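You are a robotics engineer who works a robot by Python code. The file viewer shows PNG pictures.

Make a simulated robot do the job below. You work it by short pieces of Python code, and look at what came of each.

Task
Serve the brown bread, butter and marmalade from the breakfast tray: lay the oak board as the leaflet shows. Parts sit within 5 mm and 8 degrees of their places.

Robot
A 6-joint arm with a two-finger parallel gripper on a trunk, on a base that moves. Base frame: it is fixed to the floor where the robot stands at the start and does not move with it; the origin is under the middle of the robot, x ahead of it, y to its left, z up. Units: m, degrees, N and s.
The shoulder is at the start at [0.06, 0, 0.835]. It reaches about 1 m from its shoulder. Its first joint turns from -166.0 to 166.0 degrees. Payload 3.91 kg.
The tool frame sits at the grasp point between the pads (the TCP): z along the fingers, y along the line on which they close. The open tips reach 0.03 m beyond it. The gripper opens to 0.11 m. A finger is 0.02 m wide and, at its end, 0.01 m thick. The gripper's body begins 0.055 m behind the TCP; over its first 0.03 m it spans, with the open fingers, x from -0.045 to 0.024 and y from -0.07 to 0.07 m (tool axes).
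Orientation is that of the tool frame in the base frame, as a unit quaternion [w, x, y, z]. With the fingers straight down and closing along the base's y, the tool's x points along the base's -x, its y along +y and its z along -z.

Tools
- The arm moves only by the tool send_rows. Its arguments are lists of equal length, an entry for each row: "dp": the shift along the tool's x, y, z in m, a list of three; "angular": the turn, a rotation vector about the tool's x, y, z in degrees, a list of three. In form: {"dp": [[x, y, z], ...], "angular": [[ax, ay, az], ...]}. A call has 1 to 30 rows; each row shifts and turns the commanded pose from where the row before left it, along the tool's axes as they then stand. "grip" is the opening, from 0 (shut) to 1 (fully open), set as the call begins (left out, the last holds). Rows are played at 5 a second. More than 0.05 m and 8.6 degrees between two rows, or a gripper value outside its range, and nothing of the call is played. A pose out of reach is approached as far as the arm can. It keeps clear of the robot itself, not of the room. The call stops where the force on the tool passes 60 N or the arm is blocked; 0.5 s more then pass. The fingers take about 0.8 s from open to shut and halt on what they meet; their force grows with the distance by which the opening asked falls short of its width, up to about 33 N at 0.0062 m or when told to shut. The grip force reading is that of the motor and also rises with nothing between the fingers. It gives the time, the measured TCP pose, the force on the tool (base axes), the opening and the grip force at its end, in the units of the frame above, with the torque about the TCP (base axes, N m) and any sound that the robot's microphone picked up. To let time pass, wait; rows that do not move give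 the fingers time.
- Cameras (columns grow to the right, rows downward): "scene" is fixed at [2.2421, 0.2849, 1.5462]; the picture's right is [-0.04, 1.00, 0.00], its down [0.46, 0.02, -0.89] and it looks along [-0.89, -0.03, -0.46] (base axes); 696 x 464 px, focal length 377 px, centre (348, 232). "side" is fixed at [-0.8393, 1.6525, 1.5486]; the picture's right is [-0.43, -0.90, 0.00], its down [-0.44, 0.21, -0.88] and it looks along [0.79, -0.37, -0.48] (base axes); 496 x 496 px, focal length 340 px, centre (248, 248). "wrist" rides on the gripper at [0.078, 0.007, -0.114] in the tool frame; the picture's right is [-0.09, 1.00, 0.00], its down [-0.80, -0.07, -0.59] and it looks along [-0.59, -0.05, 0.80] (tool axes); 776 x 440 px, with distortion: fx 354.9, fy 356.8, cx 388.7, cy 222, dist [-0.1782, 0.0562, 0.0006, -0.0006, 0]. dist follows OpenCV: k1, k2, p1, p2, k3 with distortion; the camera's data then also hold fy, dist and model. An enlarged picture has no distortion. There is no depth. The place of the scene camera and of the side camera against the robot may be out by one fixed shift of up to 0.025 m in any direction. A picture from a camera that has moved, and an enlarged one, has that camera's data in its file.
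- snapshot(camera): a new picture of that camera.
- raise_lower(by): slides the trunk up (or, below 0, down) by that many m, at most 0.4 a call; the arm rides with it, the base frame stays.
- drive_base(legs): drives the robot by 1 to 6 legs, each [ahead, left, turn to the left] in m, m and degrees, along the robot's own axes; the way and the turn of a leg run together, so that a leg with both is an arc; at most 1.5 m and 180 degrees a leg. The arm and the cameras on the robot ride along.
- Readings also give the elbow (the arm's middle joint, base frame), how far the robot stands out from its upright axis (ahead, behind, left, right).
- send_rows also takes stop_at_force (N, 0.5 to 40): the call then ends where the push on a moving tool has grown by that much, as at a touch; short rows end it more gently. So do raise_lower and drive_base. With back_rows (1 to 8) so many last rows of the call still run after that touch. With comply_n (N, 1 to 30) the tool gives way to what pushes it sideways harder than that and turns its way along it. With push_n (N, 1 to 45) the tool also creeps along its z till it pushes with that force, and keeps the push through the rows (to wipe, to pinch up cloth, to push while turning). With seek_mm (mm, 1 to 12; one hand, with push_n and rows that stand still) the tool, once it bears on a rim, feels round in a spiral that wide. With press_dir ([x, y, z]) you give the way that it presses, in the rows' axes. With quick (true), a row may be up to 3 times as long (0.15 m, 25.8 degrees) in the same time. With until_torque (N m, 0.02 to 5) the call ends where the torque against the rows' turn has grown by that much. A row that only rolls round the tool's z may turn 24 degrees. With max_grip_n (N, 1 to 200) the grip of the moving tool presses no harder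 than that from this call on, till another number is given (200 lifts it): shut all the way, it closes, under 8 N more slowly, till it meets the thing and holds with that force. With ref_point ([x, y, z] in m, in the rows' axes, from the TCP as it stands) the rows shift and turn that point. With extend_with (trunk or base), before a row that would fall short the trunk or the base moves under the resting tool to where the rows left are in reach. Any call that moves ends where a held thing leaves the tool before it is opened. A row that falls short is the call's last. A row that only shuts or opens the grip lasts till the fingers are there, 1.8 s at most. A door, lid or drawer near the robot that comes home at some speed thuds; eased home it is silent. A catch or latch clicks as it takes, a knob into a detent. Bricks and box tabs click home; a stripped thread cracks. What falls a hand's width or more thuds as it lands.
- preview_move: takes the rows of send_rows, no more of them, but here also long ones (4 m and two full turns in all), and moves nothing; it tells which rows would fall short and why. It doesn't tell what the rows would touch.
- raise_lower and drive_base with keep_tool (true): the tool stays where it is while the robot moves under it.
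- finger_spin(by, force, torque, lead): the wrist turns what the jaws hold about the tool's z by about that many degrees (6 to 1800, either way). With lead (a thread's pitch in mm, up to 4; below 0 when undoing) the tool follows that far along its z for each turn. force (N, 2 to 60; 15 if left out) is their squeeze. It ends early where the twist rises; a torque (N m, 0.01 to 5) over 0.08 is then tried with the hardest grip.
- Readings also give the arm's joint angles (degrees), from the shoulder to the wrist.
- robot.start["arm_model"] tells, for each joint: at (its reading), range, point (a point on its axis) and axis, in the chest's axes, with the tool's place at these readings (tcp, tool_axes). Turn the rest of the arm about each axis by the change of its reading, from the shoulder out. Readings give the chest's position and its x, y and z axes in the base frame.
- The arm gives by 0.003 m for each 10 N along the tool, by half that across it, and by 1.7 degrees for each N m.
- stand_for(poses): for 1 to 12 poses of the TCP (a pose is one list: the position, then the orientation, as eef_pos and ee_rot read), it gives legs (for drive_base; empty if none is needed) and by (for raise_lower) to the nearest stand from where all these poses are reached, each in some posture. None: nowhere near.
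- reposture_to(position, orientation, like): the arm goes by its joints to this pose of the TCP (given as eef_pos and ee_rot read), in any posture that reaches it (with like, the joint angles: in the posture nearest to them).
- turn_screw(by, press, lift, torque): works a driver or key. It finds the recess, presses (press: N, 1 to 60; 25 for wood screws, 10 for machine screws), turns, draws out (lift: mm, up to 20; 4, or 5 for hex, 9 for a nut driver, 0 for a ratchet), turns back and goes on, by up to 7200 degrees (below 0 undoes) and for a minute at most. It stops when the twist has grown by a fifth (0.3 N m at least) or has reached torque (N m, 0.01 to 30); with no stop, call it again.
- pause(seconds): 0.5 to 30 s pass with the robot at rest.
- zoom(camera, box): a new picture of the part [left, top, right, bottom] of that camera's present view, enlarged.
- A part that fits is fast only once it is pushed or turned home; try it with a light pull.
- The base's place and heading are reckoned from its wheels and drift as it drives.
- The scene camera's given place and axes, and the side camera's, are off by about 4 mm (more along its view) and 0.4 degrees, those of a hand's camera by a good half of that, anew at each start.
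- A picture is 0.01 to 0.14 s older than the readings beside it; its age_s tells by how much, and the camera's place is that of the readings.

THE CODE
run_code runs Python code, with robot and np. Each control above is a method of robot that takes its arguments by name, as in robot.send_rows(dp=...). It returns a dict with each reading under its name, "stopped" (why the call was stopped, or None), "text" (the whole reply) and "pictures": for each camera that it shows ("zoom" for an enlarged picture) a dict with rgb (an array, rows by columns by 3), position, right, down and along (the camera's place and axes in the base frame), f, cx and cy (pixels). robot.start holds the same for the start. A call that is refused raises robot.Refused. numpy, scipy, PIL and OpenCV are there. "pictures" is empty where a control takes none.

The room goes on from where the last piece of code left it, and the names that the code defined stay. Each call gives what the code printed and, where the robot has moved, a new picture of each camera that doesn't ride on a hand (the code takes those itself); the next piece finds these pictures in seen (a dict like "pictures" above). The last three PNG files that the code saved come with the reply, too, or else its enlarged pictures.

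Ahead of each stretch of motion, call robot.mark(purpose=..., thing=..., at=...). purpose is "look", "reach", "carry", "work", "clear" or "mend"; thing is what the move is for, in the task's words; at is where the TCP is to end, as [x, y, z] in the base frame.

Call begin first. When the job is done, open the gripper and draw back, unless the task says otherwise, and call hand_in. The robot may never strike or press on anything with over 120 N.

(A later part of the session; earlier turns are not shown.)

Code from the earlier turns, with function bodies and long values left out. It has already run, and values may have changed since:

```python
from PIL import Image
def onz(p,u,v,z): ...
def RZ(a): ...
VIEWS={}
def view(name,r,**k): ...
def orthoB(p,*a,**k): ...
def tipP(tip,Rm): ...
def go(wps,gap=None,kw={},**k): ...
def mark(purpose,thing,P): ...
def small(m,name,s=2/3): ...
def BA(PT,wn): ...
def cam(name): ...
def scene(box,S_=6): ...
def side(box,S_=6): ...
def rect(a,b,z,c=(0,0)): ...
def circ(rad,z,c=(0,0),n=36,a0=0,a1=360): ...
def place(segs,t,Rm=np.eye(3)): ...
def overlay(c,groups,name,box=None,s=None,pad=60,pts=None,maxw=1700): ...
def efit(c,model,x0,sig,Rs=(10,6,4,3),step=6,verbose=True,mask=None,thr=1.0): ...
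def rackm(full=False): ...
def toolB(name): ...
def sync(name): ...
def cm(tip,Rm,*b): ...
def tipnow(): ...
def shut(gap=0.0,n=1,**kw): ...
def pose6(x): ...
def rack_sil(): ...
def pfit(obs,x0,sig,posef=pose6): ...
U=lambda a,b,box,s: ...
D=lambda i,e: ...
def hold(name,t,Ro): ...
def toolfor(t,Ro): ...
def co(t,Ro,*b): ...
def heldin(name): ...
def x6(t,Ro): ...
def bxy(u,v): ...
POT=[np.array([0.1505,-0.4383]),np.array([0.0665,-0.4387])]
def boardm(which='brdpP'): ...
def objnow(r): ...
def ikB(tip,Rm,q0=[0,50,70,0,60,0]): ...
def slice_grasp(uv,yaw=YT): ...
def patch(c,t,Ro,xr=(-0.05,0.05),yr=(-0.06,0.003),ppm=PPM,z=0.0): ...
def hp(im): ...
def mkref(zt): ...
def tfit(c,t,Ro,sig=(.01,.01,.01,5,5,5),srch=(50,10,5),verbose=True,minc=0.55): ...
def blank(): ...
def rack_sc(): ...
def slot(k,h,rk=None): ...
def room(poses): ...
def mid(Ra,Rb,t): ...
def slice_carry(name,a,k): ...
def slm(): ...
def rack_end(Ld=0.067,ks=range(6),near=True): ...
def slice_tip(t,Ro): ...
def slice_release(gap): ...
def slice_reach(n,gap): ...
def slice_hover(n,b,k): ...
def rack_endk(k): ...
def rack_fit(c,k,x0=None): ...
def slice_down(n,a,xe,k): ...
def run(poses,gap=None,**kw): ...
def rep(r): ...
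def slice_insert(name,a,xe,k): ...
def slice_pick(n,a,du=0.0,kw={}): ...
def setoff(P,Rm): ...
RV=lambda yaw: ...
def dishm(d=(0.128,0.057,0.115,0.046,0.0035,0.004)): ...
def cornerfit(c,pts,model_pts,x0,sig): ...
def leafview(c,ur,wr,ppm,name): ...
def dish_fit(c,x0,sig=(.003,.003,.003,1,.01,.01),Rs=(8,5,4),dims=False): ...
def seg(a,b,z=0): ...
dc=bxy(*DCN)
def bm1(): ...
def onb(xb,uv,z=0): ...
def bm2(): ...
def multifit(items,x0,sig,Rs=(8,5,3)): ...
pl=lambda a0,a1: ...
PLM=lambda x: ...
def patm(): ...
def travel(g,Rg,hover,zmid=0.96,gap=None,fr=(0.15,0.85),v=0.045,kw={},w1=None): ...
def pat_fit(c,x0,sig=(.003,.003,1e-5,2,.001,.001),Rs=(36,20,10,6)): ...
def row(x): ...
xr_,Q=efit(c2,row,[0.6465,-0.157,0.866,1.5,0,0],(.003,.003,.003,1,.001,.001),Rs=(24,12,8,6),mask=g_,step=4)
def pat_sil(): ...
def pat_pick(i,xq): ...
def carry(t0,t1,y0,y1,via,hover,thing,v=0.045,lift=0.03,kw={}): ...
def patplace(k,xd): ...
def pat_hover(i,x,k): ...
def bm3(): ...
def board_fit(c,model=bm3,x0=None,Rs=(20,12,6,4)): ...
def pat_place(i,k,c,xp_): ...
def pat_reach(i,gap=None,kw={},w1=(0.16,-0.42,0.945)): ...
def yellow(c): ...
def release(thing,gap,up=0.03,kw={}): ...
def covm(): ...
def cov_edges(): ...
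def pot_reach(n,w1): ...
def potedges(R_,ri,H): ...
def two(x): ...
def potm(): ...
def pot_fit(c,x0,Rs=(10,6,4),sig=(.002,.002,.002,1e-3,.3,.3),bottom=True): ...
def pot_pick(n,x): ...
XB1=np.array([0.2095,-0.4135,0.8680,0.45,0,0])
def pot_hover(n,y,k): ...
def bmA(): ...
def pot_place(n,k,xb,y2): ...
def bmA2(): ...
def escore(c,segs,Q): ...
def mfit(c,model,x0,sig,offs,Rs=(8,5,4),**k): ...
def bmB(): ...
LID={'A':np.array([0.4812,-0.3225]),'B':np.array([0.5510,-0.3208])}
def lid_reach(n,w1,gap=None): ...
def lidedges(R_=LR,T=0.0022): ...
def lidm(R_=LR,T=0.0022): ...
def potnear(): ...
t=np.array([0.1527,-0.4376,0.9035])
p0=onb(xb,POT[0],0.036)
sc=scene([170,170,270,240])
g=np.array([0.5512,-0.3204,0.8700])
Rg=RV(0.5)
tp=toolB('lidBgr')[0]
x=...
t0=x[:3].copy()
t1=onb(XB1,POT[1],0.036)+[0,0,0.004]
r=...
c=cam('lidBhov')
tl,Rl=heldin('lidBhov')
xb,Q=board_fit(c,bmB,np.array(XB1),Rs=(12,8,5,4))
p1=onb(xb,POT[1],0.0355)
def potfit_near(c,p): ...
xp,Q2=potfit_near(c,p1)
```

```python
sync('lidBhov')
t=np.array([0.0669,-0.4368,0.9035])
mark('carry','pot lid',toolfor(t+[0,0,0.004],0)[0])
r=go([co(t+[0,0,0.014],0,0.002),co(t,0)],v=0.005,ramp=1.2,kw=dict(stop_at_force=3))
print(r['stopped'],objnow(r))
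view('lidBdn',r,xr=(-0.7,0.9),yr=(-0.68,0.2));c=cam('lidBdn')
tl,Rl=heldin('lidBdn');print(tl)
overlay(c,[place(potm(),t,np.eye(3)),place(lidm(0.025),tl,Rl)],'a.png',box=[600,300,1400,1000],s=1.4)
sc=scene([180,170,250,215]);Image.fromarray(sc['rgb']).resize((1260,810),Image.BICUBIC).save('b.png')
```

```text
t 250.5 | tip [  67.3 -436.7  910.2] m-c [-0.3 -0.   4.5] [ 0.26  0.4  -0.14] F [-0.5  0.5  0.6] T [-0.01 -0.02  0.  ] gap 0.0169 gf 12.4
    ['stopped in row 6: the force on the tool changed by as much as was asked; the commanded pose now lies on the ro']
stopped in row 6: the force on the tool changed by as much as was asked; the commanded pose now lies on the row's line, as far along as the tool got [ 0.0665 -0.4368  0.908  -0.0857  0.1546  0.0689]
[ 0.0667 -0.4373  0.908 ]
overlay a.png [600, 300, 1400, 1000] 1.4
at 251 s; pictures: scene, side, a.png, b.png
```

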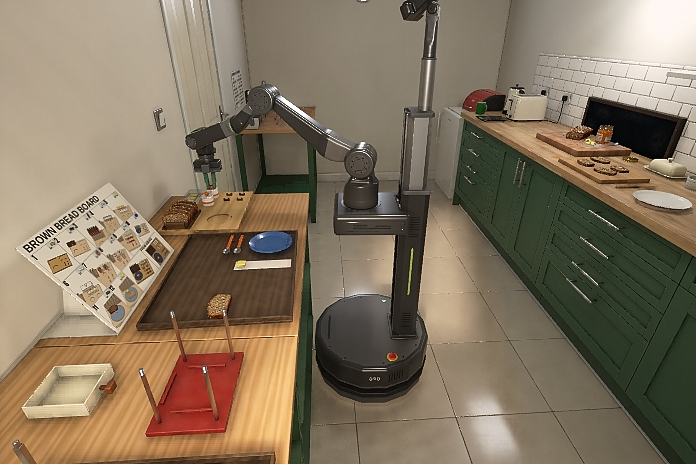

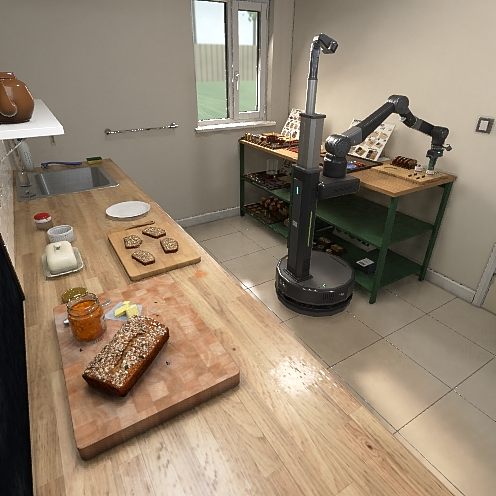

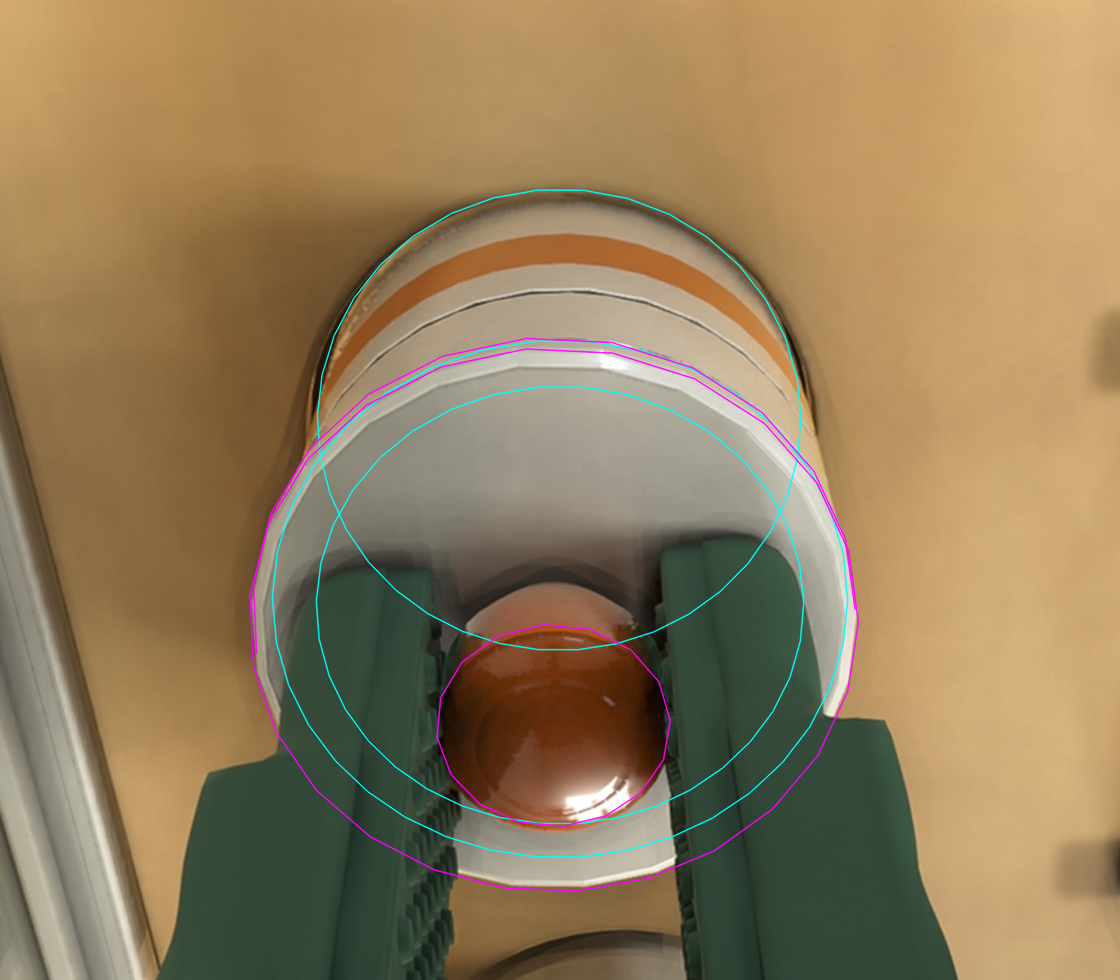

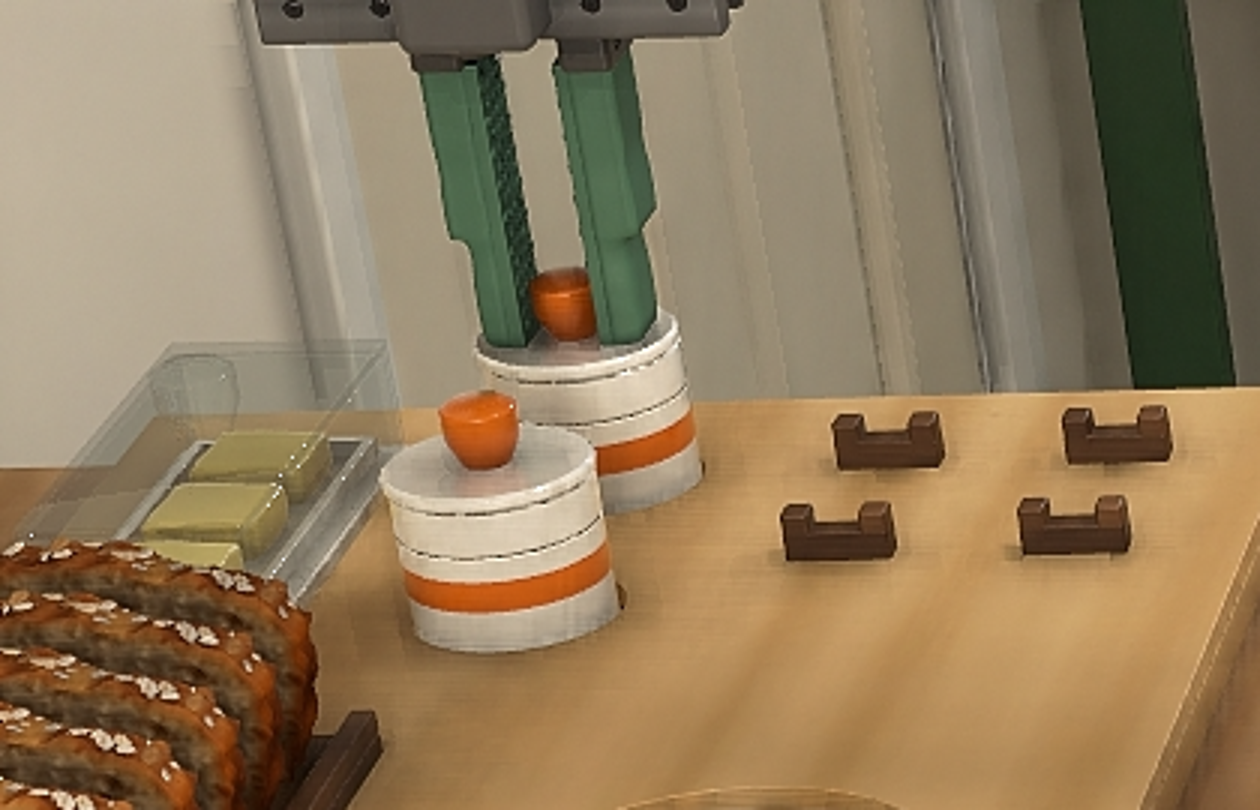

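```python
c=cam('lidBdn')
orthoB(c,(0.04,0.14),(-0.39,-0.285),0.880,9000,'a.png',grid=0.01)
c=cam('lidAgr')
orthoB(c,(0.455,0.565),(-0.29,-0.215),0.8745,12000,'b.png',grid=0.01)
c=cam('lidBgr')
orthoB(c,(0.50,0.61),(-0.29,-0.215),0.8745,12000,'c.png',grid=0.01)
```

```text
at 251 s; pictures: a.png, b.png, c.png
```

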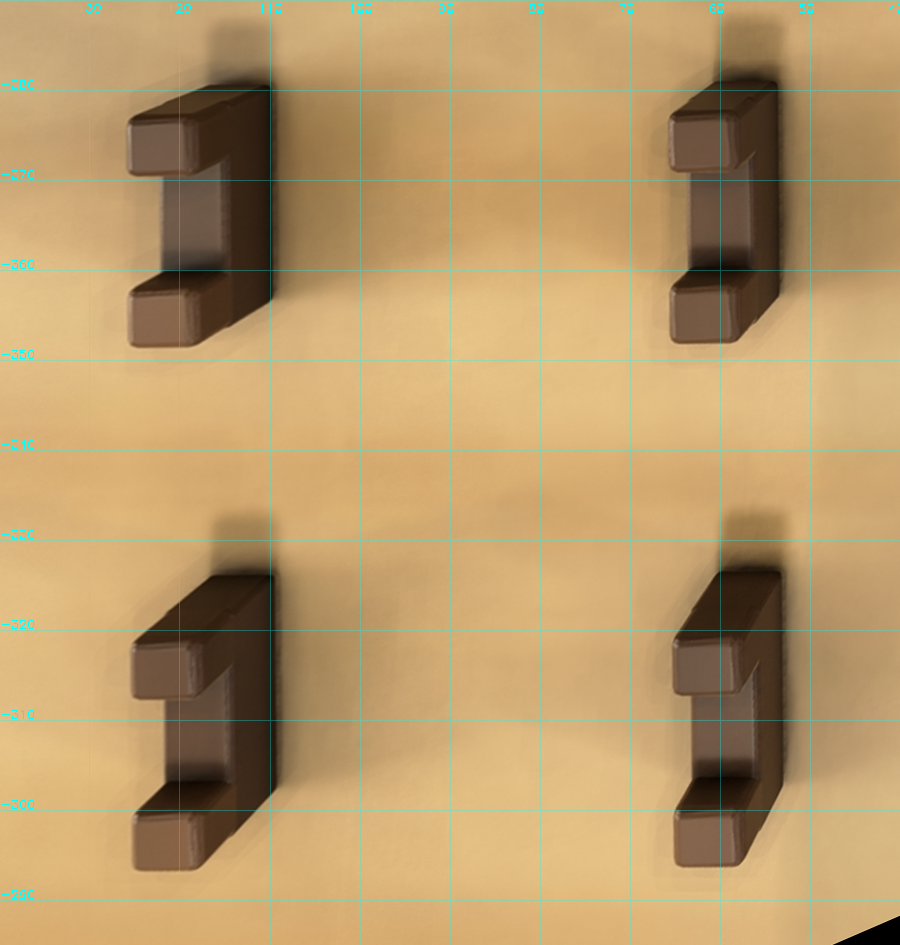

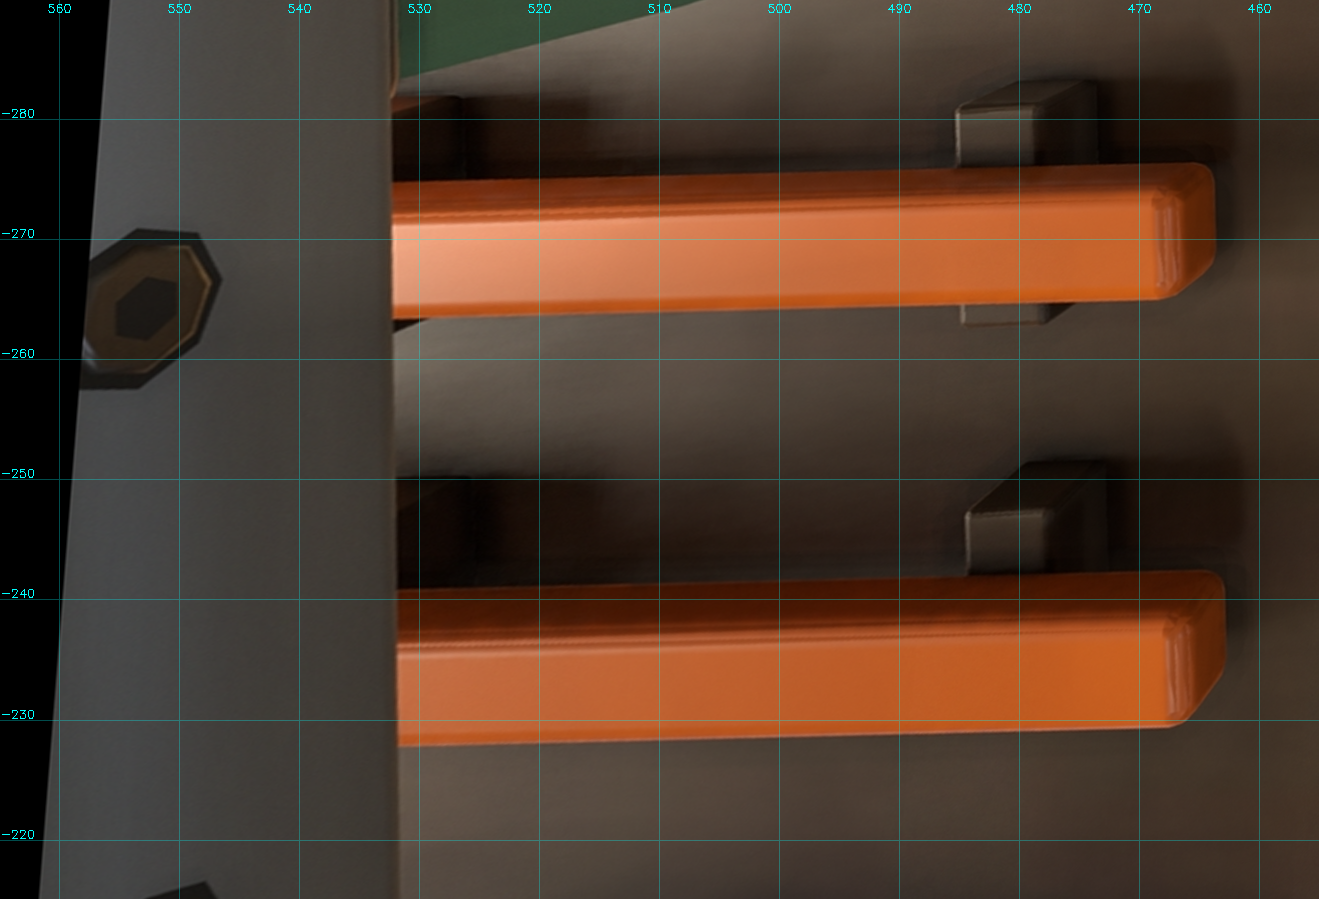

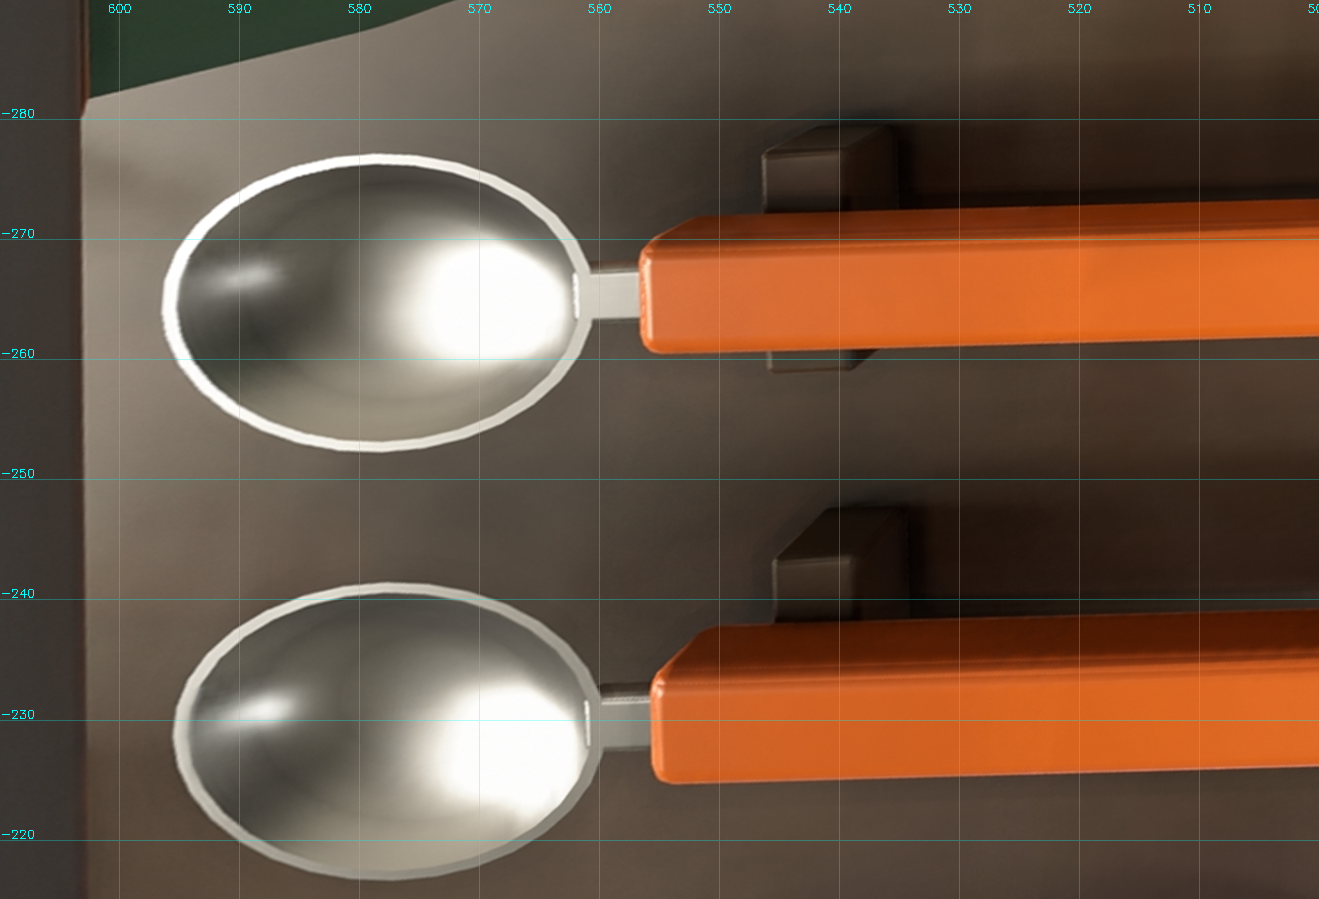

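```python
SPN={1:np.array([0.5112,-0.2680,0.8745]),2:np.array([0.5103,-0.2322,0.8745])}
GS=0.009
def spoonm():
    sg=rect(0.090,0.010,-0.001)
    A=np.radians(np.linspace(0,360,25));P=np.stack([0.0675+0.018*np.cos(A),0.0122*np.sin(A),np.full(25,-0.0005)],-1)
    return sg+[(P[i],P[i+1]) for i in range(24)]
def spoon_reach(n,w1,gap=0.022):
    g=SPN[n]+RZ(1.4)@[GS,0,0];g[2]=0.8645;Rg=RV(1.4);mark('reach','spoon',tipP(g,Rg))
    r=travel(g,Rg,0.027,zmid=0.96,w1=w1,fr=(0.15,0.82),gap=gap)
    view('sp%dpre'%n,r,xr=(-0.7,0.9),yr=(-0.68,0.2));return cam('sp%dpre'%n)
sync('lidBdn')
r=release('pot lid',0.028,up=0.028,kw=dict(max_grip_n=14))
view('lidBout',r,xr=(-0.7,0.9),yr=(-0.68,0.2))
c=spoon_reach(1,np.array([0.11,-0.40,0.975]))
overlay(c,[place(spoonm(),SPN[1],1.4),place(spoonm(),SPN[2],1.4)],'a.png',s=1.1)
small(VIEWS['lidBout'],'b.png',0.6)
print(toolB('sp1pre'))
```

```text
t 252.3 | tip [  68.9 -437.4  938.1] m-c [ 1.6 -0.2 -0.1] [0.15 0.53 0.09] F [-0.7  0.5 -0.1] T [0.02 0.02 0.01] gap 0.0281 gf 0.0
rows 14 min [ -35.   46.   45.    0.   48. -103.] max [ 10.  63.  81.   0.  72. -60.] end [-35.  51.  81.   0.  48. -60.] err 0.0
t 256.0 | tip [ 519.2 -266.7  888.7] m-c [-1.1  1.2 -2.8] [-0.07  0.31  0.29] F [ 0.   0.  -0.6] T [ 0.01 -0.01  0.04] gap 0.0223 gf 0.1
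overlay a.png [829, 123, 1412, 1222] 1.1
(array([ 0.5208, -0.2665,  0.9181]), array([[-0.9996, -0.029 ,  0.0026],
       [-0.029 ,  0.9996, -0.0037],
       [-0.0024, -0.0037, -1.    ]]))
at 256 s; pictures: scene, side, a.png, b.png
```

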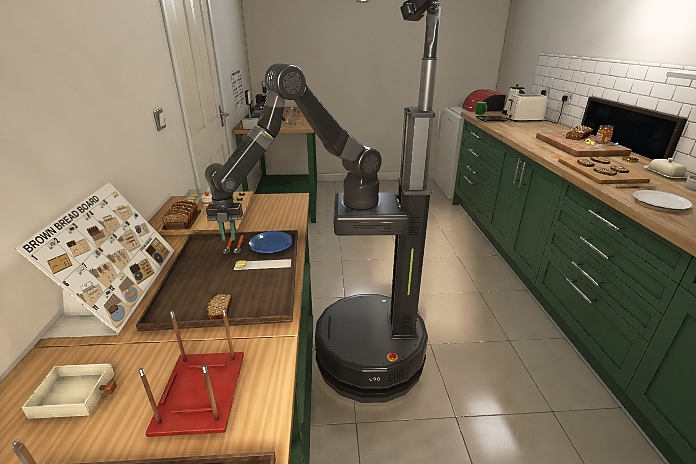

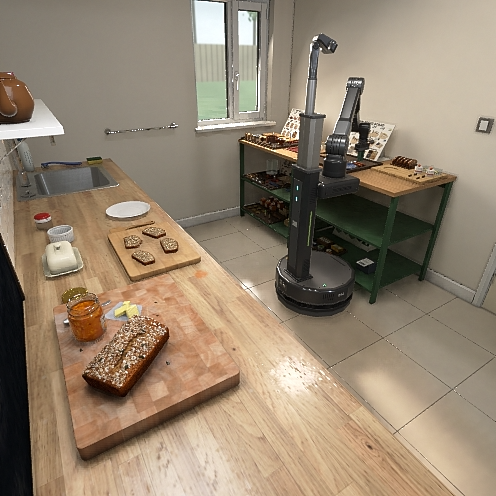

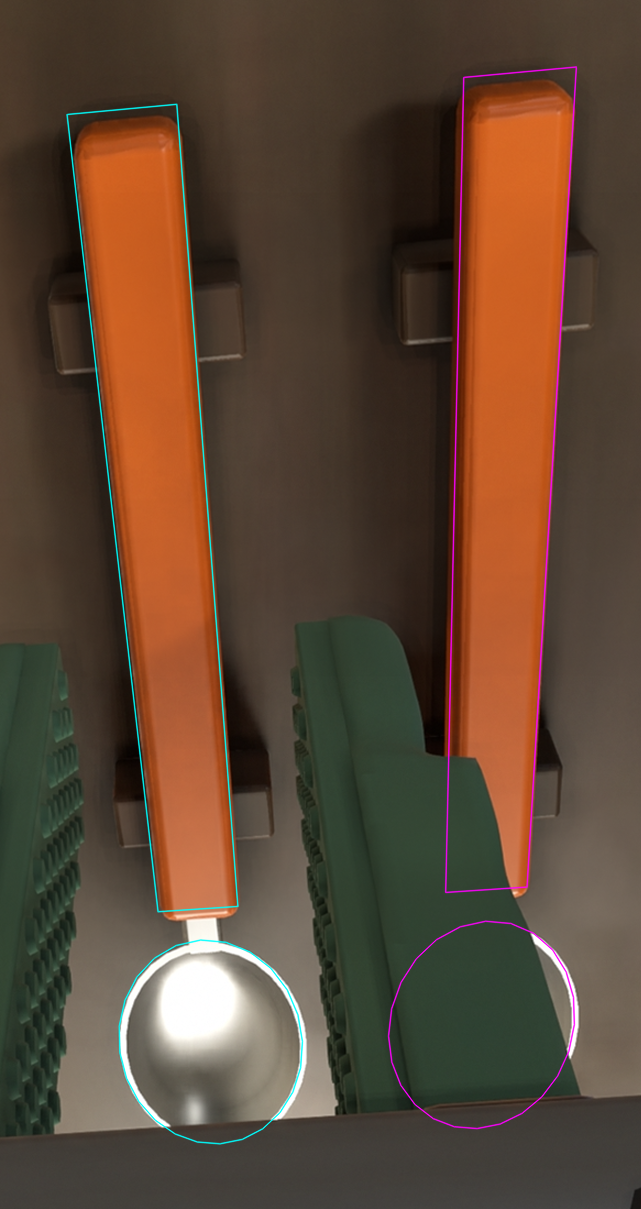

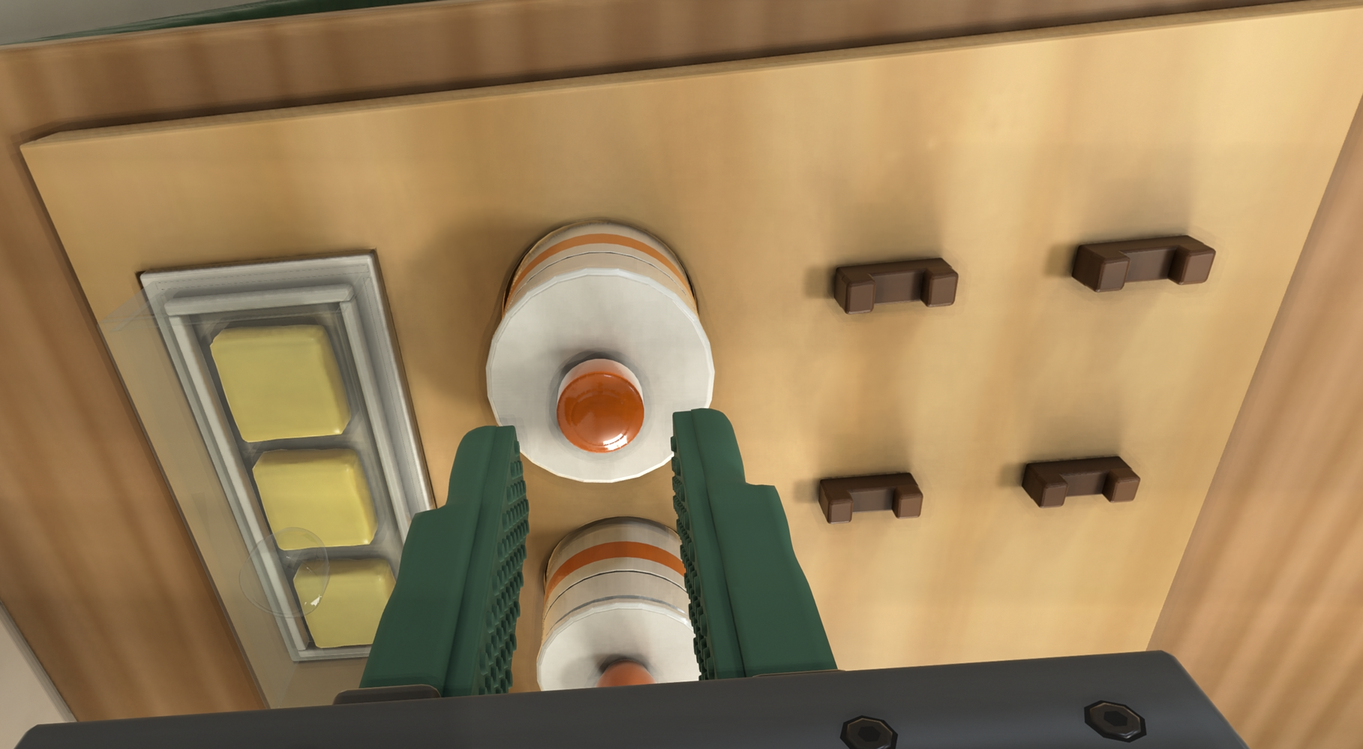

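```python
def spedges():
    sg=[seg((-0.041,0.0049),(0.041,0.0049),-0.0015),seg((-0.041,-0.0049),(0.041,-0.0049),-0.0015),seg((-0.045,-0.003),(-0.045,0.003),-0.007),seg((0.0445,-0.003),(0.0445,0.003),-0.0005)]
    return sg
def sp_fit(c,t,yaw,offs=((0,0),(.001,0),(-.001,0),(.002,0),(0,.001),(0,-.001))):
    return mfit(c,lambda x:place(spedges(),x[:3],x[3]),[*t,yaw],[.002,.002,.00001,1],offs,Rs=(8,5,3),step=3)
x,Q=sp_fit(c,[0.5135,-0.2678,0.872],1.4)
overlay(c,[place(spoonm(),x[:3],x[3]),place(spedges(),x[:3],x[3])],'a.png',s=1.1,pts=Q)
sync('sp1pre')
g=x[:3]+RZ(x[3])@[GS,0,0];g[2]=0.8640;Rg=RV(x[3]);print(g)
assert abs(g[1]+0.2676)<0.0015
mark('reach','spoon',tipP(g,Rg))
r=go([cm(g,Rg)],v=0.012,ramp=1.5,kw=dict(stop_at_force=3))
assert not r['stopped']
r=shut(0,max_grip_n=7.5)
view('sp1gr',r,xr=(-0.7,0.9),yr=(-0.68,0.2));c=cam('sp1gr')
x,Q=sp_fit(c,x[:3],x[3]);xs=x.copy()
overlay(c,[place(spoonm(),x[:3],x[3]),place(spedges(),x[:3],x[3])],'b.png',s=1.0,pts=Q,pad=120)
print(toolB('sp1gr'))
```

```text
mfit [ 0.5134 -0.2681  0.872   1.4915] inliers 220 of 337
overlay a.png [831, 168, 1163, 1221] 1.1
[ 0.5224 -0.2679  0.864 ]
t 257.6 | tip [ 520.1 -269.4  865.8] m-c [-2.2 -1.7  1.8] [0.31 0.37 0.11] F [-0.4  0.   0.5] T [ 0.01 -0.02  0.  ] gap 0.0223 gf 0.0
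t 259.2 | tip [ 519.6 -267.9  864. ] m-c [-2.6 -0.1  0. ] [ 0.09  0.61 -0.01] F [-1.   0.4  0.4] T [ 0.05 -0.04  0.03] gap 0.0092 gf 13.8
    ['mean force: [0.03, 0.01, -0.04]']
mfit [ 0.5137 -0.2693  0.872   1.4182] inliers 266 of 308
overlay b.png [751, 145, 1234, 1249] 1.0
(array([ 0.522 , -0.2677,  0.8946]), array([[-0.9997, -0.023 , -0.0062],
       [-0.023 ,  0.9997,  0.0052],
       [ 0.0061,  0.0054, -1.    ]]))
at 259 s; pictures: scene, side, a.png, b.png
```

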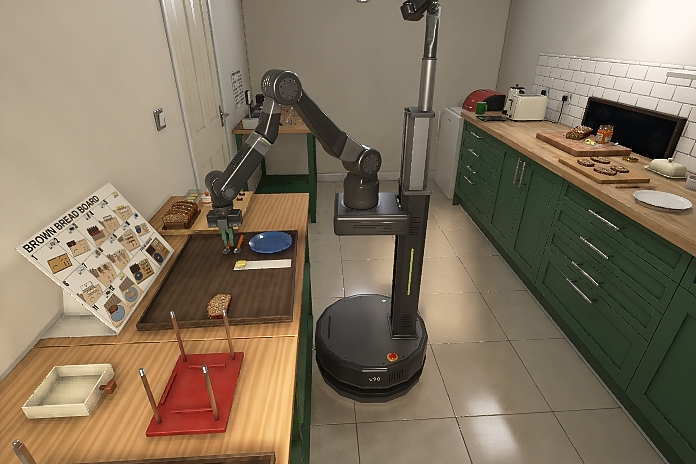

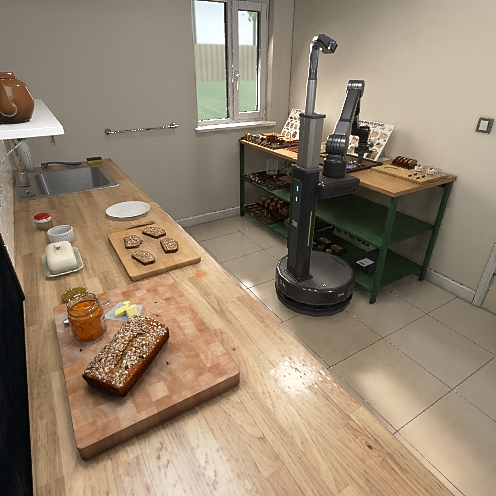

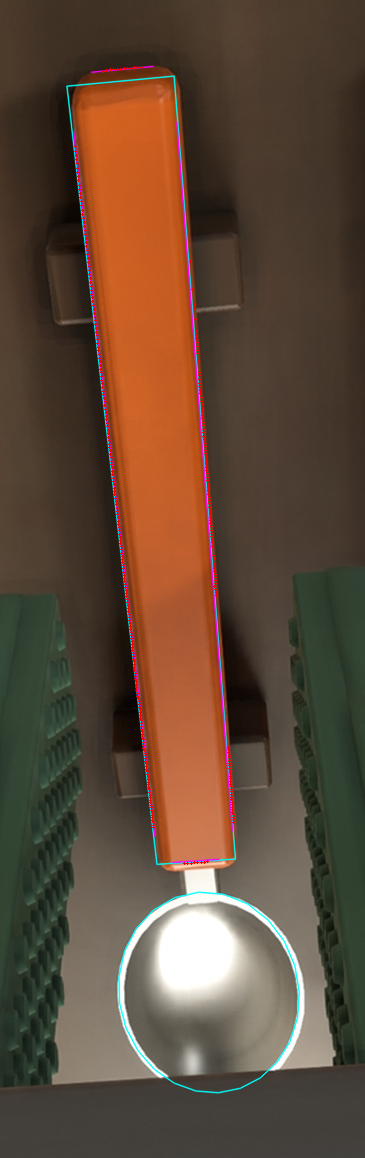

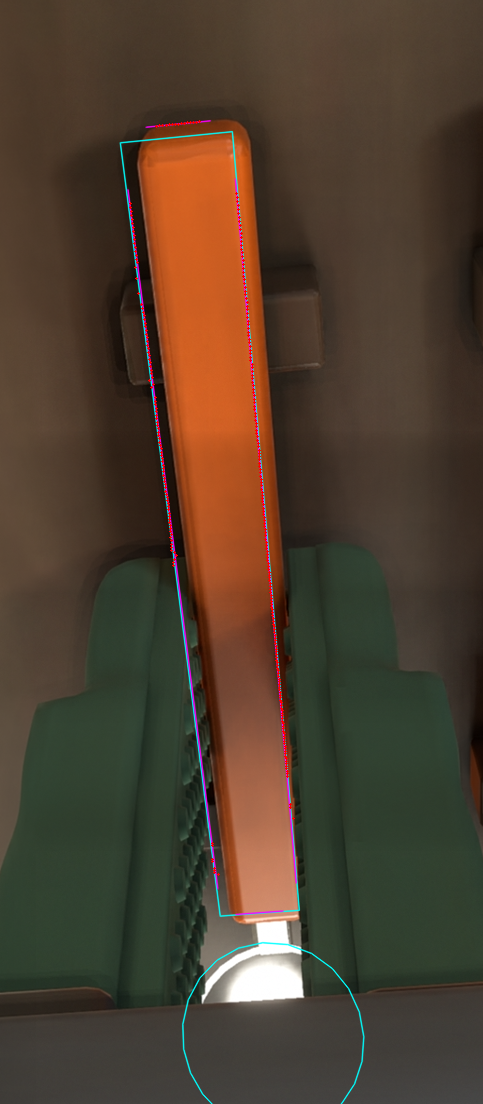

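```python
x,Q=mfit(c,lambda x:place(spedges(),x[:3],x[3]),[0.5137,-0.2680,0.872,1.42],[.002,.002,.00001,1],[(0,0)],Rs=(5,3),step=3);xs=x.copy()
overlay(c,[place(spoonm(),x[:3],x[3]),place(spedges(),x[:3],x[3])],'a.png',s=1.0,pts=Q,pad=120)
def ear(cu,cv): return rect(0.0077,0.0064,0,(cu,cv))
def restm(sep=0.060): 
    sg=[]
    for su in(-1,1):
        for sv in(-1,1): sg+=ear(su*sep/2,sv*0.0097)
    return sg
def restfull():
    sg=restm()
    for su in(-1,1): sg+=rect(0.0077,0.0258,-0.012,(su*0.03,0))+rect(0.0077,0.013,-0.004,(su*0.03,0))
    return sg
def restedges():
    sg=[]
    for su in(-1,1):
        for sv in(-1,1): sg+=[seg((su*0.03+0.00385,sv*0.0097-0.0025),(su*0.03+0.00385,sv*0.0097+0.0025),-0.0003)]
        sg+=[seg((su*0.03-0.00385,-0.011),(su*0.03-0.00385,0.011),-0.012)]
        sg+=[seg((su*0.03-0.003,0.0129),(su*0.03+0.003,0.0129),-0.0003),seg((su*0.03-0.003,-0.0129),(su*0.03+0.003,-0.0129),-0.012)]
    return sg
c2=cam('lidBdn');RS={}
for k,v0 in((1,-0.3643),(2,-0.3062)):
    x,Q=mfit(c2,lambda x:place(restedges(),x[:3],x[3]),[0.0916,v0,0.880,0.4],[.002,.002,.002,.5],[(0,0)],Rs=(6,4,3),step=2);RS[k]=x
overlay(c2,[place(restfull(),RS[k][:3],RS[k][3]) for k in RS],'b.png',s=1.6,pts=Q)
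xb,Q=board_fit(c2,bmB,np.array(XB1),Rs=(12,8,5,4))
```

```text
mfit [ 0.5137 -0.2682  0.872   1.3948] inliers 169 of 201
overlay a.png [763, 144, 1242, 1249] 1.0
mfit [ 0.0915 -0.3648  0.8807  0.3544] inliers 175 of 216
mfit [ 0.0911 -0.3067  0.8807  0.4298] inliers 223 of 225
overlay b.png [1338, 405, 2223, 1045] 1.6
fit [ 0.2097 -0.4129  0.869   0.4133 -0.      0.    ] n 143 med 0.27
at 259 s; pictures: a.png, b.png
```

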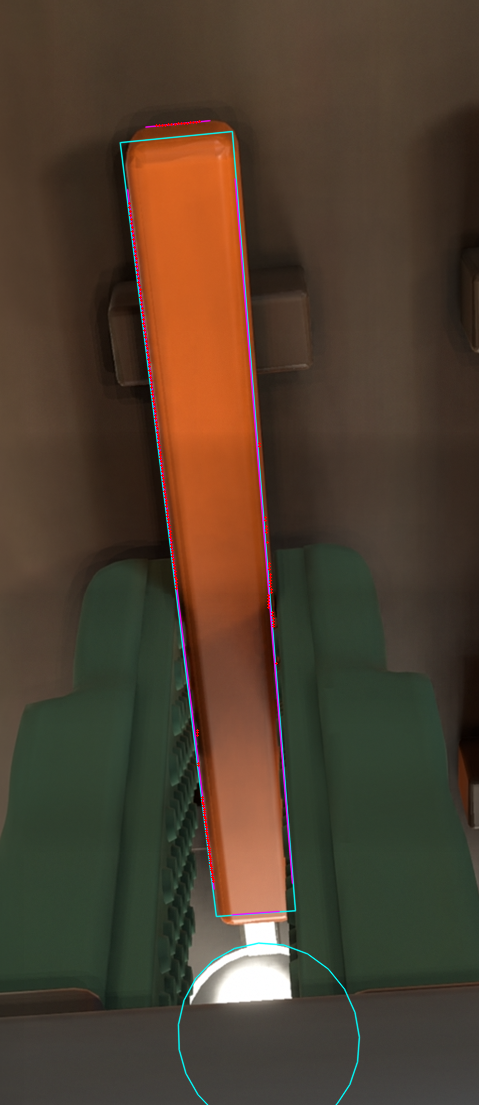

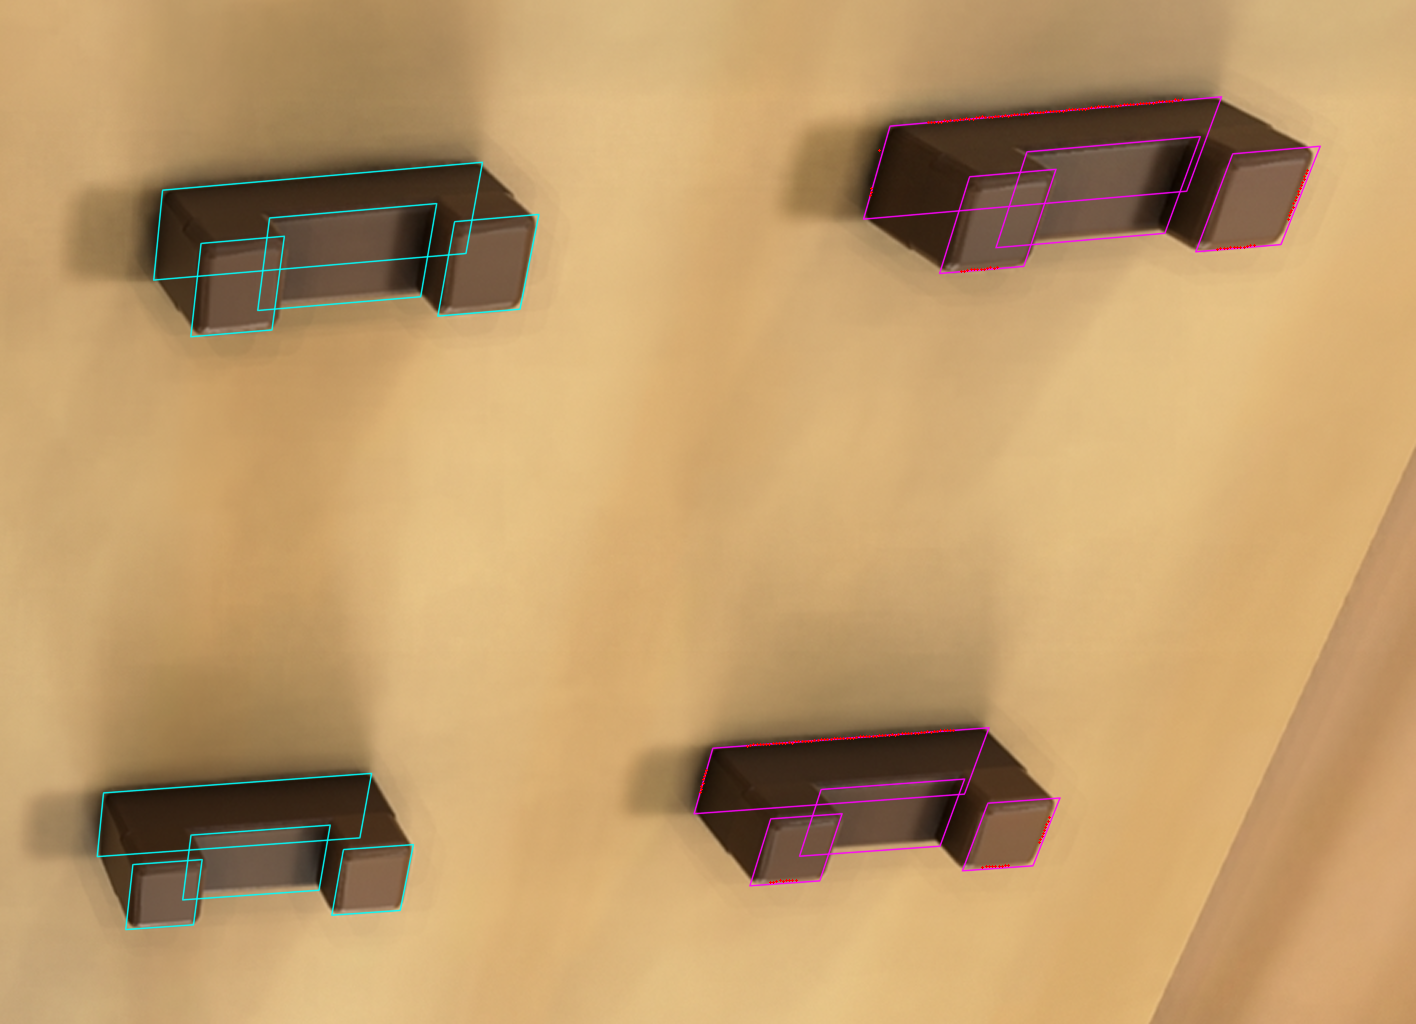

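```python
xs[1]+=0.0002
print('tray block',onz(c,[763+210,144+275],0.864),onz(c,[763+215,144+377],0.864),'handle end',xs[0]-0.045)
sync('sp1gr');t0=xs[:3].copy();hold('sp1gr',t0,RZ(xs[3]))
t1=RS[1][:3]+[-0.0055,0,0.004];print(t1)
r=carry(t0,t1,xs[3],0.4,[np.array([0.40,-0.29,0.94])],0.010,'spoon',lift=0.03,kw=dict(grip=0,max_grip_n=16))
view('sp1hov',r,xr=(-0.7,0.9),yr=(-0.68,0.2));c=cam('sp1hov')
tl,Rl=heldin('sp1hov');print(x6(tl,Rl))
def restedges2():
    sg=[]
    for su in(-1,1):
        for sv in(-1,1):
            if su<0: sg+=[seg((su*0.03+0.00385,sv*0.0103-0.0018),(su*0.03+0.00385,sv*0.0103+0.0018),-0.0003),seg((su*0.03-0.00385,sv*0.0095-0.0025),(su*0.03-0.00385,sv*0.0095+0.0025),-0.012)]
            sg+=[seg((su*0.03-0.003,sv*0.0129),(su*0.03+0.003,sv*0.0129),-0.0006)]
    return sg
def both(x): return place(restedges2(),x[:3],x[3])+place(place(restedges(),np.array([0,0.0581,0])),x[:3],x[3])
xr_,Q=mfit(c,both,[*RS[1][:3],0.4],[.002,.002,.002,.3],[(0,0),(.0015,0),(-.0015,0),(0,.0015),(0,-.0015)],Rs=(7,4,3),step=2)
overlay(c,[place(restfull(),xr_[:3],xr_[3])+place(place(restfull(),np.array([0,0.0581,0])),xr_[:3],xr_[3]),place(spoonm(),tl,Rl)],'a.png',s=1.25,pts=Q)
```

```text
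Traceback (most recent call last):
  File "code100", line 2, in <module>
    print('tray block',onz(c,[763+210,144+275],0.864),onz(c,[763+215,144+377],0.864),'handle end',xs[0]-0.045)
                       ~~~^^^^^^^^^^^^^^^^^^^^^^^^^^^
TypeError: onz() missing 1 required positional argument: 'z'
at 259 s; pictures: none, as the robot has not moved
```

```python
print('tray block',onz(c,763+210,144+275,0.864),onz(c,763+215,144+377,0.864),'handle end',xs[0]-0.045,xs)
sync('sp1gr');t0=xs[:3].copy();hold('sp1gr',t0,RZ(xs[3]))
t1=RS[1][:3]+[-0.0055,0,0.004];print(t1)
r=carry(t0,t1,xs[3],0.4,[np.array([0.40,-0.29,0.94])],0.010,'spoon',lift=0.03,kw=dict(grip=0,max_grip_n=16))
view('sp1hov',r,xr=(-0.7,0.9),yr=(-0.68,0.2));c=cam('sp1hov')
tl,Rl=heldin('sp1hov');print(x6(tl,Rl))
def restedges2():
    sg=[]
    for su in(-1,1):
        for sv in(-1,1):
            if su<0: sg+=[seg((su*0.03+0.00385,sv*0.0103-0.0018),(su*0.03+0.00385,sv*0.0103+0.0018),-0.0003),seg((su*0.03-0.00385,sv*0.0095-0.0025),(su*0.03-0.00385,sv*0.0095+0.0025),-0.012)]
            sg+=[seg((su*0.03-0.003,sv*0.0129),(su*0.03+0.003,sv*0.0129),-0.0006)]
    return sg
def both(x): return place(restedges2(),x[:3],x[3])+place(place(restedges(),np.array([0,0.0581,0])),x[:3],x[3])
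xr_,Q=mfit(c,both,[*RS[1][:3],0.4],[.002,.002,.002,.3],[(0,0),(.0015,0),(-.0015,0),(0,.0015),(0,-.0015)],Rs=(7,4,3),step=2)
overlay(c,[place(restfull(),xr_[:3],xr_[3])+place(place(restfull(),np.array([0,0.0581,0])),xr_[:3],xr_[3]),place(spoonm(),tl,Rl)],'a.png',s=1.25,pts=Q)
```

```text
tray block [ 0.4826 -0.2673  0.864 ] [ 0.4927 -0.2676  0.864 ] handle end 0.46865403528199895 [ 0.5137 -0.268   0.872   1.3948]
[ 0.086  -0.3648  0.8847]
rows 14 min [ -35.   46.   64.    0.   46. -103.] max [ 10.  59.  83.   0.  58. -60.] end [  10.   59.   64.    0.   57. -103.] err 0.0
t 263.0 | tip [  95.8 -367.   891.5] m-c [ 1.5 -2.5  4.2] [ 0.07  0.38 -0.04] F [ 0.   0.2 -0.2] T [ 0.    0.   -0.03] gap 0.0092 gf 13.3
[ 0.0877 -0.3672  0.8985  0.4087 -0.1115 -0.246 ]
mfit [ 0.0919 -0.3657  0.8818  0.4713] inliers 244 of 345
overlay a.png [791, 215, 1731, 1249] 1.25
at 263 s; pictures: scene, side, a.png
```

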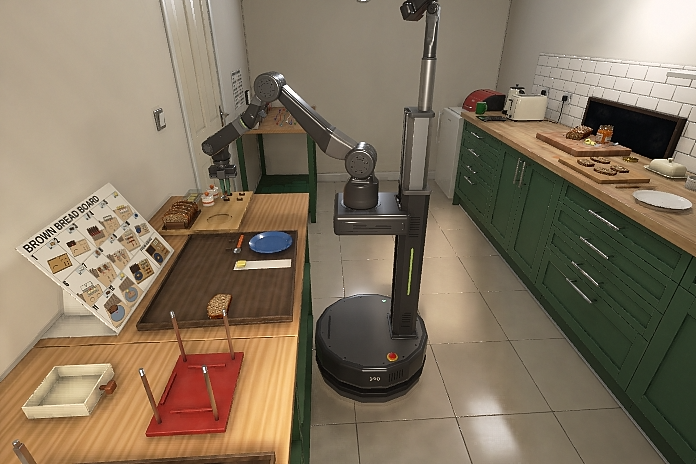

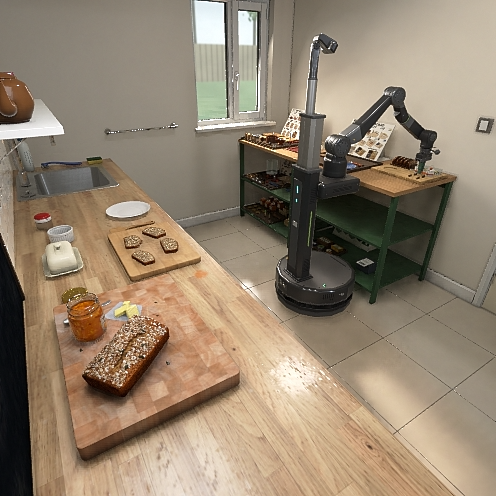

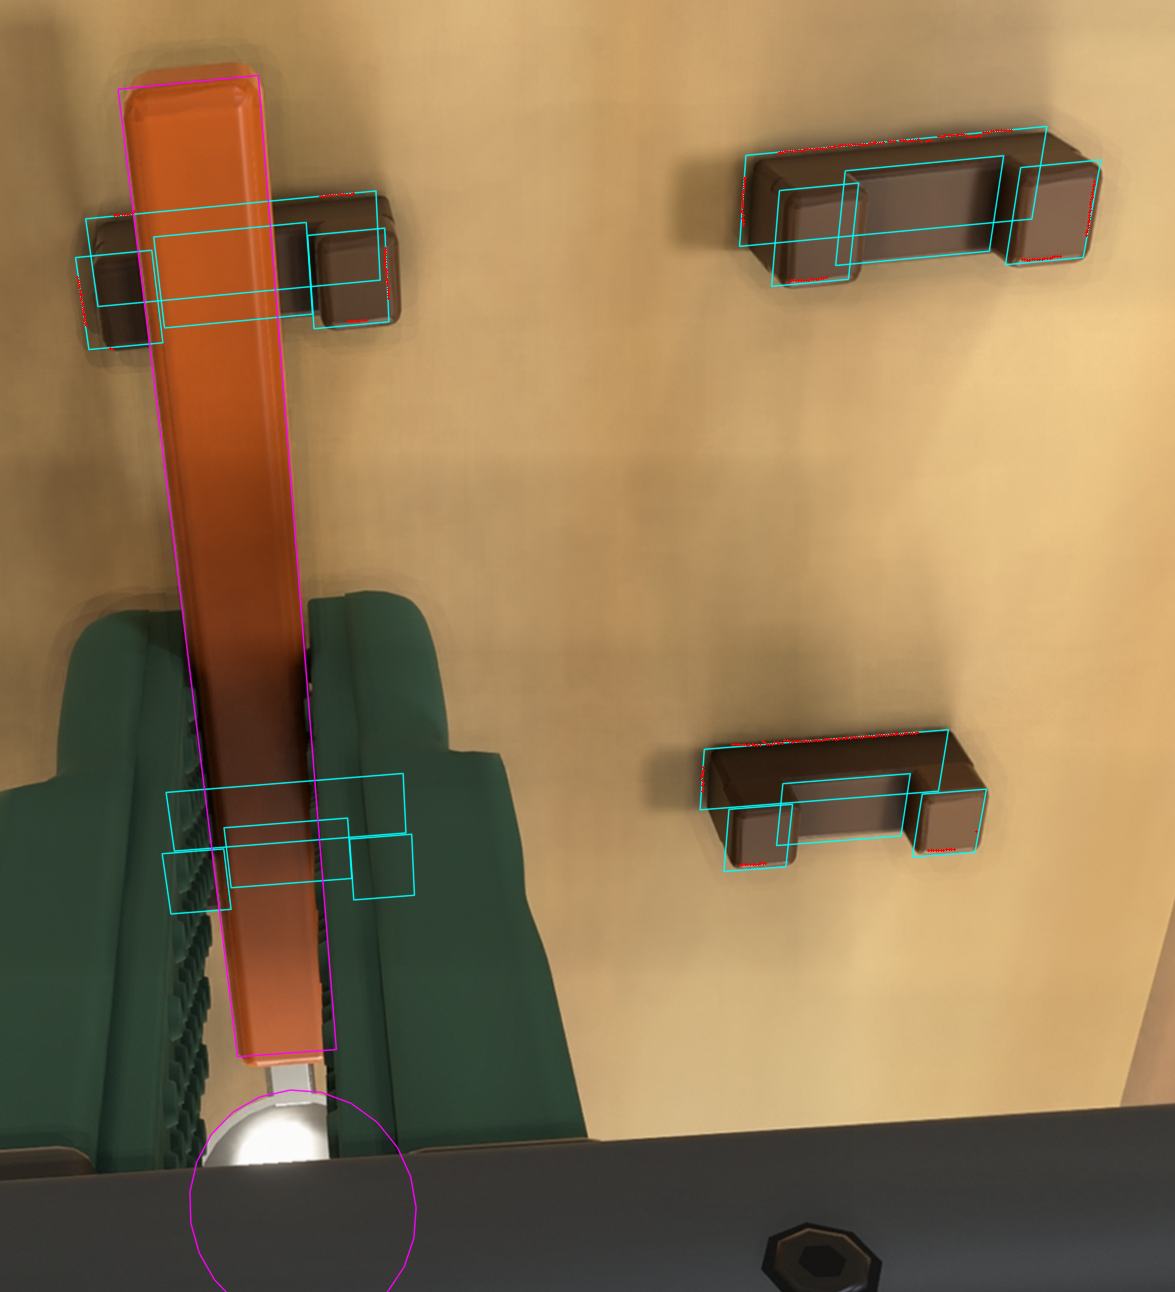

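```python
sync('sp1hov')
t=np.array([0.0867,-0.3646,0.8805])
mark('carry','spoon',toolfor(t+[0,0,0.004],0.4)[0])
r=go([co(t+[0,0,0.012],0.4,0.002),co(t,0.4)],v=0.005,ramp=1.2,kw=dict(stop_at_force=2.5))
print(r['stopped'],objnow(r))
view('sp1dn',r,xr=(-0.7,0.9),yr=(-0.68,0.2));c=cam('sp1dn')
tl,Rl=heldin('sp1dn');print(x6(tl,Rl))
xr_,Q=mfit(c,both,[0.0918,-0.3647,0.8807,0.4],[.002,.002,.002,.3],[(0,0)],Rs=(6,4,3),step=2)
overlay(c,[place(restfull(),xr_[:3],xr_[3])+place(place(restfull(),np.array([0,0.0581,0])),xr_[:3],xr_[3]),place(spoonm(),tl,Rl)],'a.png',s=1.1,pts=Q)
sc=scene([200,172,260,212]);Image.fromarray(sc['rgb']).resize((1200,800),Image.BICUBIC).save('b.png')
```

```text
t 264.7 | tip [  93.3 -364.1  874.1] m-c [-1.7  0.2  1. ] [-0.04  0.14 -0.03] F [-1.  -0.8  0.6] T [-0.02  0.01 -0.01] gap 0.0092 gf 14.1
    ['stopped in row 5: the force on the tool changed by as much as was asked; the commanded pose now lies on the ro']
stopped in row 5: the force on the tool changed by as much as was asked; the commanded pose now lies on the row's line, as far along as the tool got [ 0.0851 -0.3644  0.8815  0.3333 -0.1877 -0.2413]
[ 0.0846 -0.3641  0.8829  0.3372 -0.0994 -0.1815]
mfit [ 0.0912 -0.3647  0.8809  0.3594] inliers 266 of 391
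overlay a.png [763, 215, 1765, 1249] 1.1
at 265 s; pictures: scene, side, a.png, b.png
```

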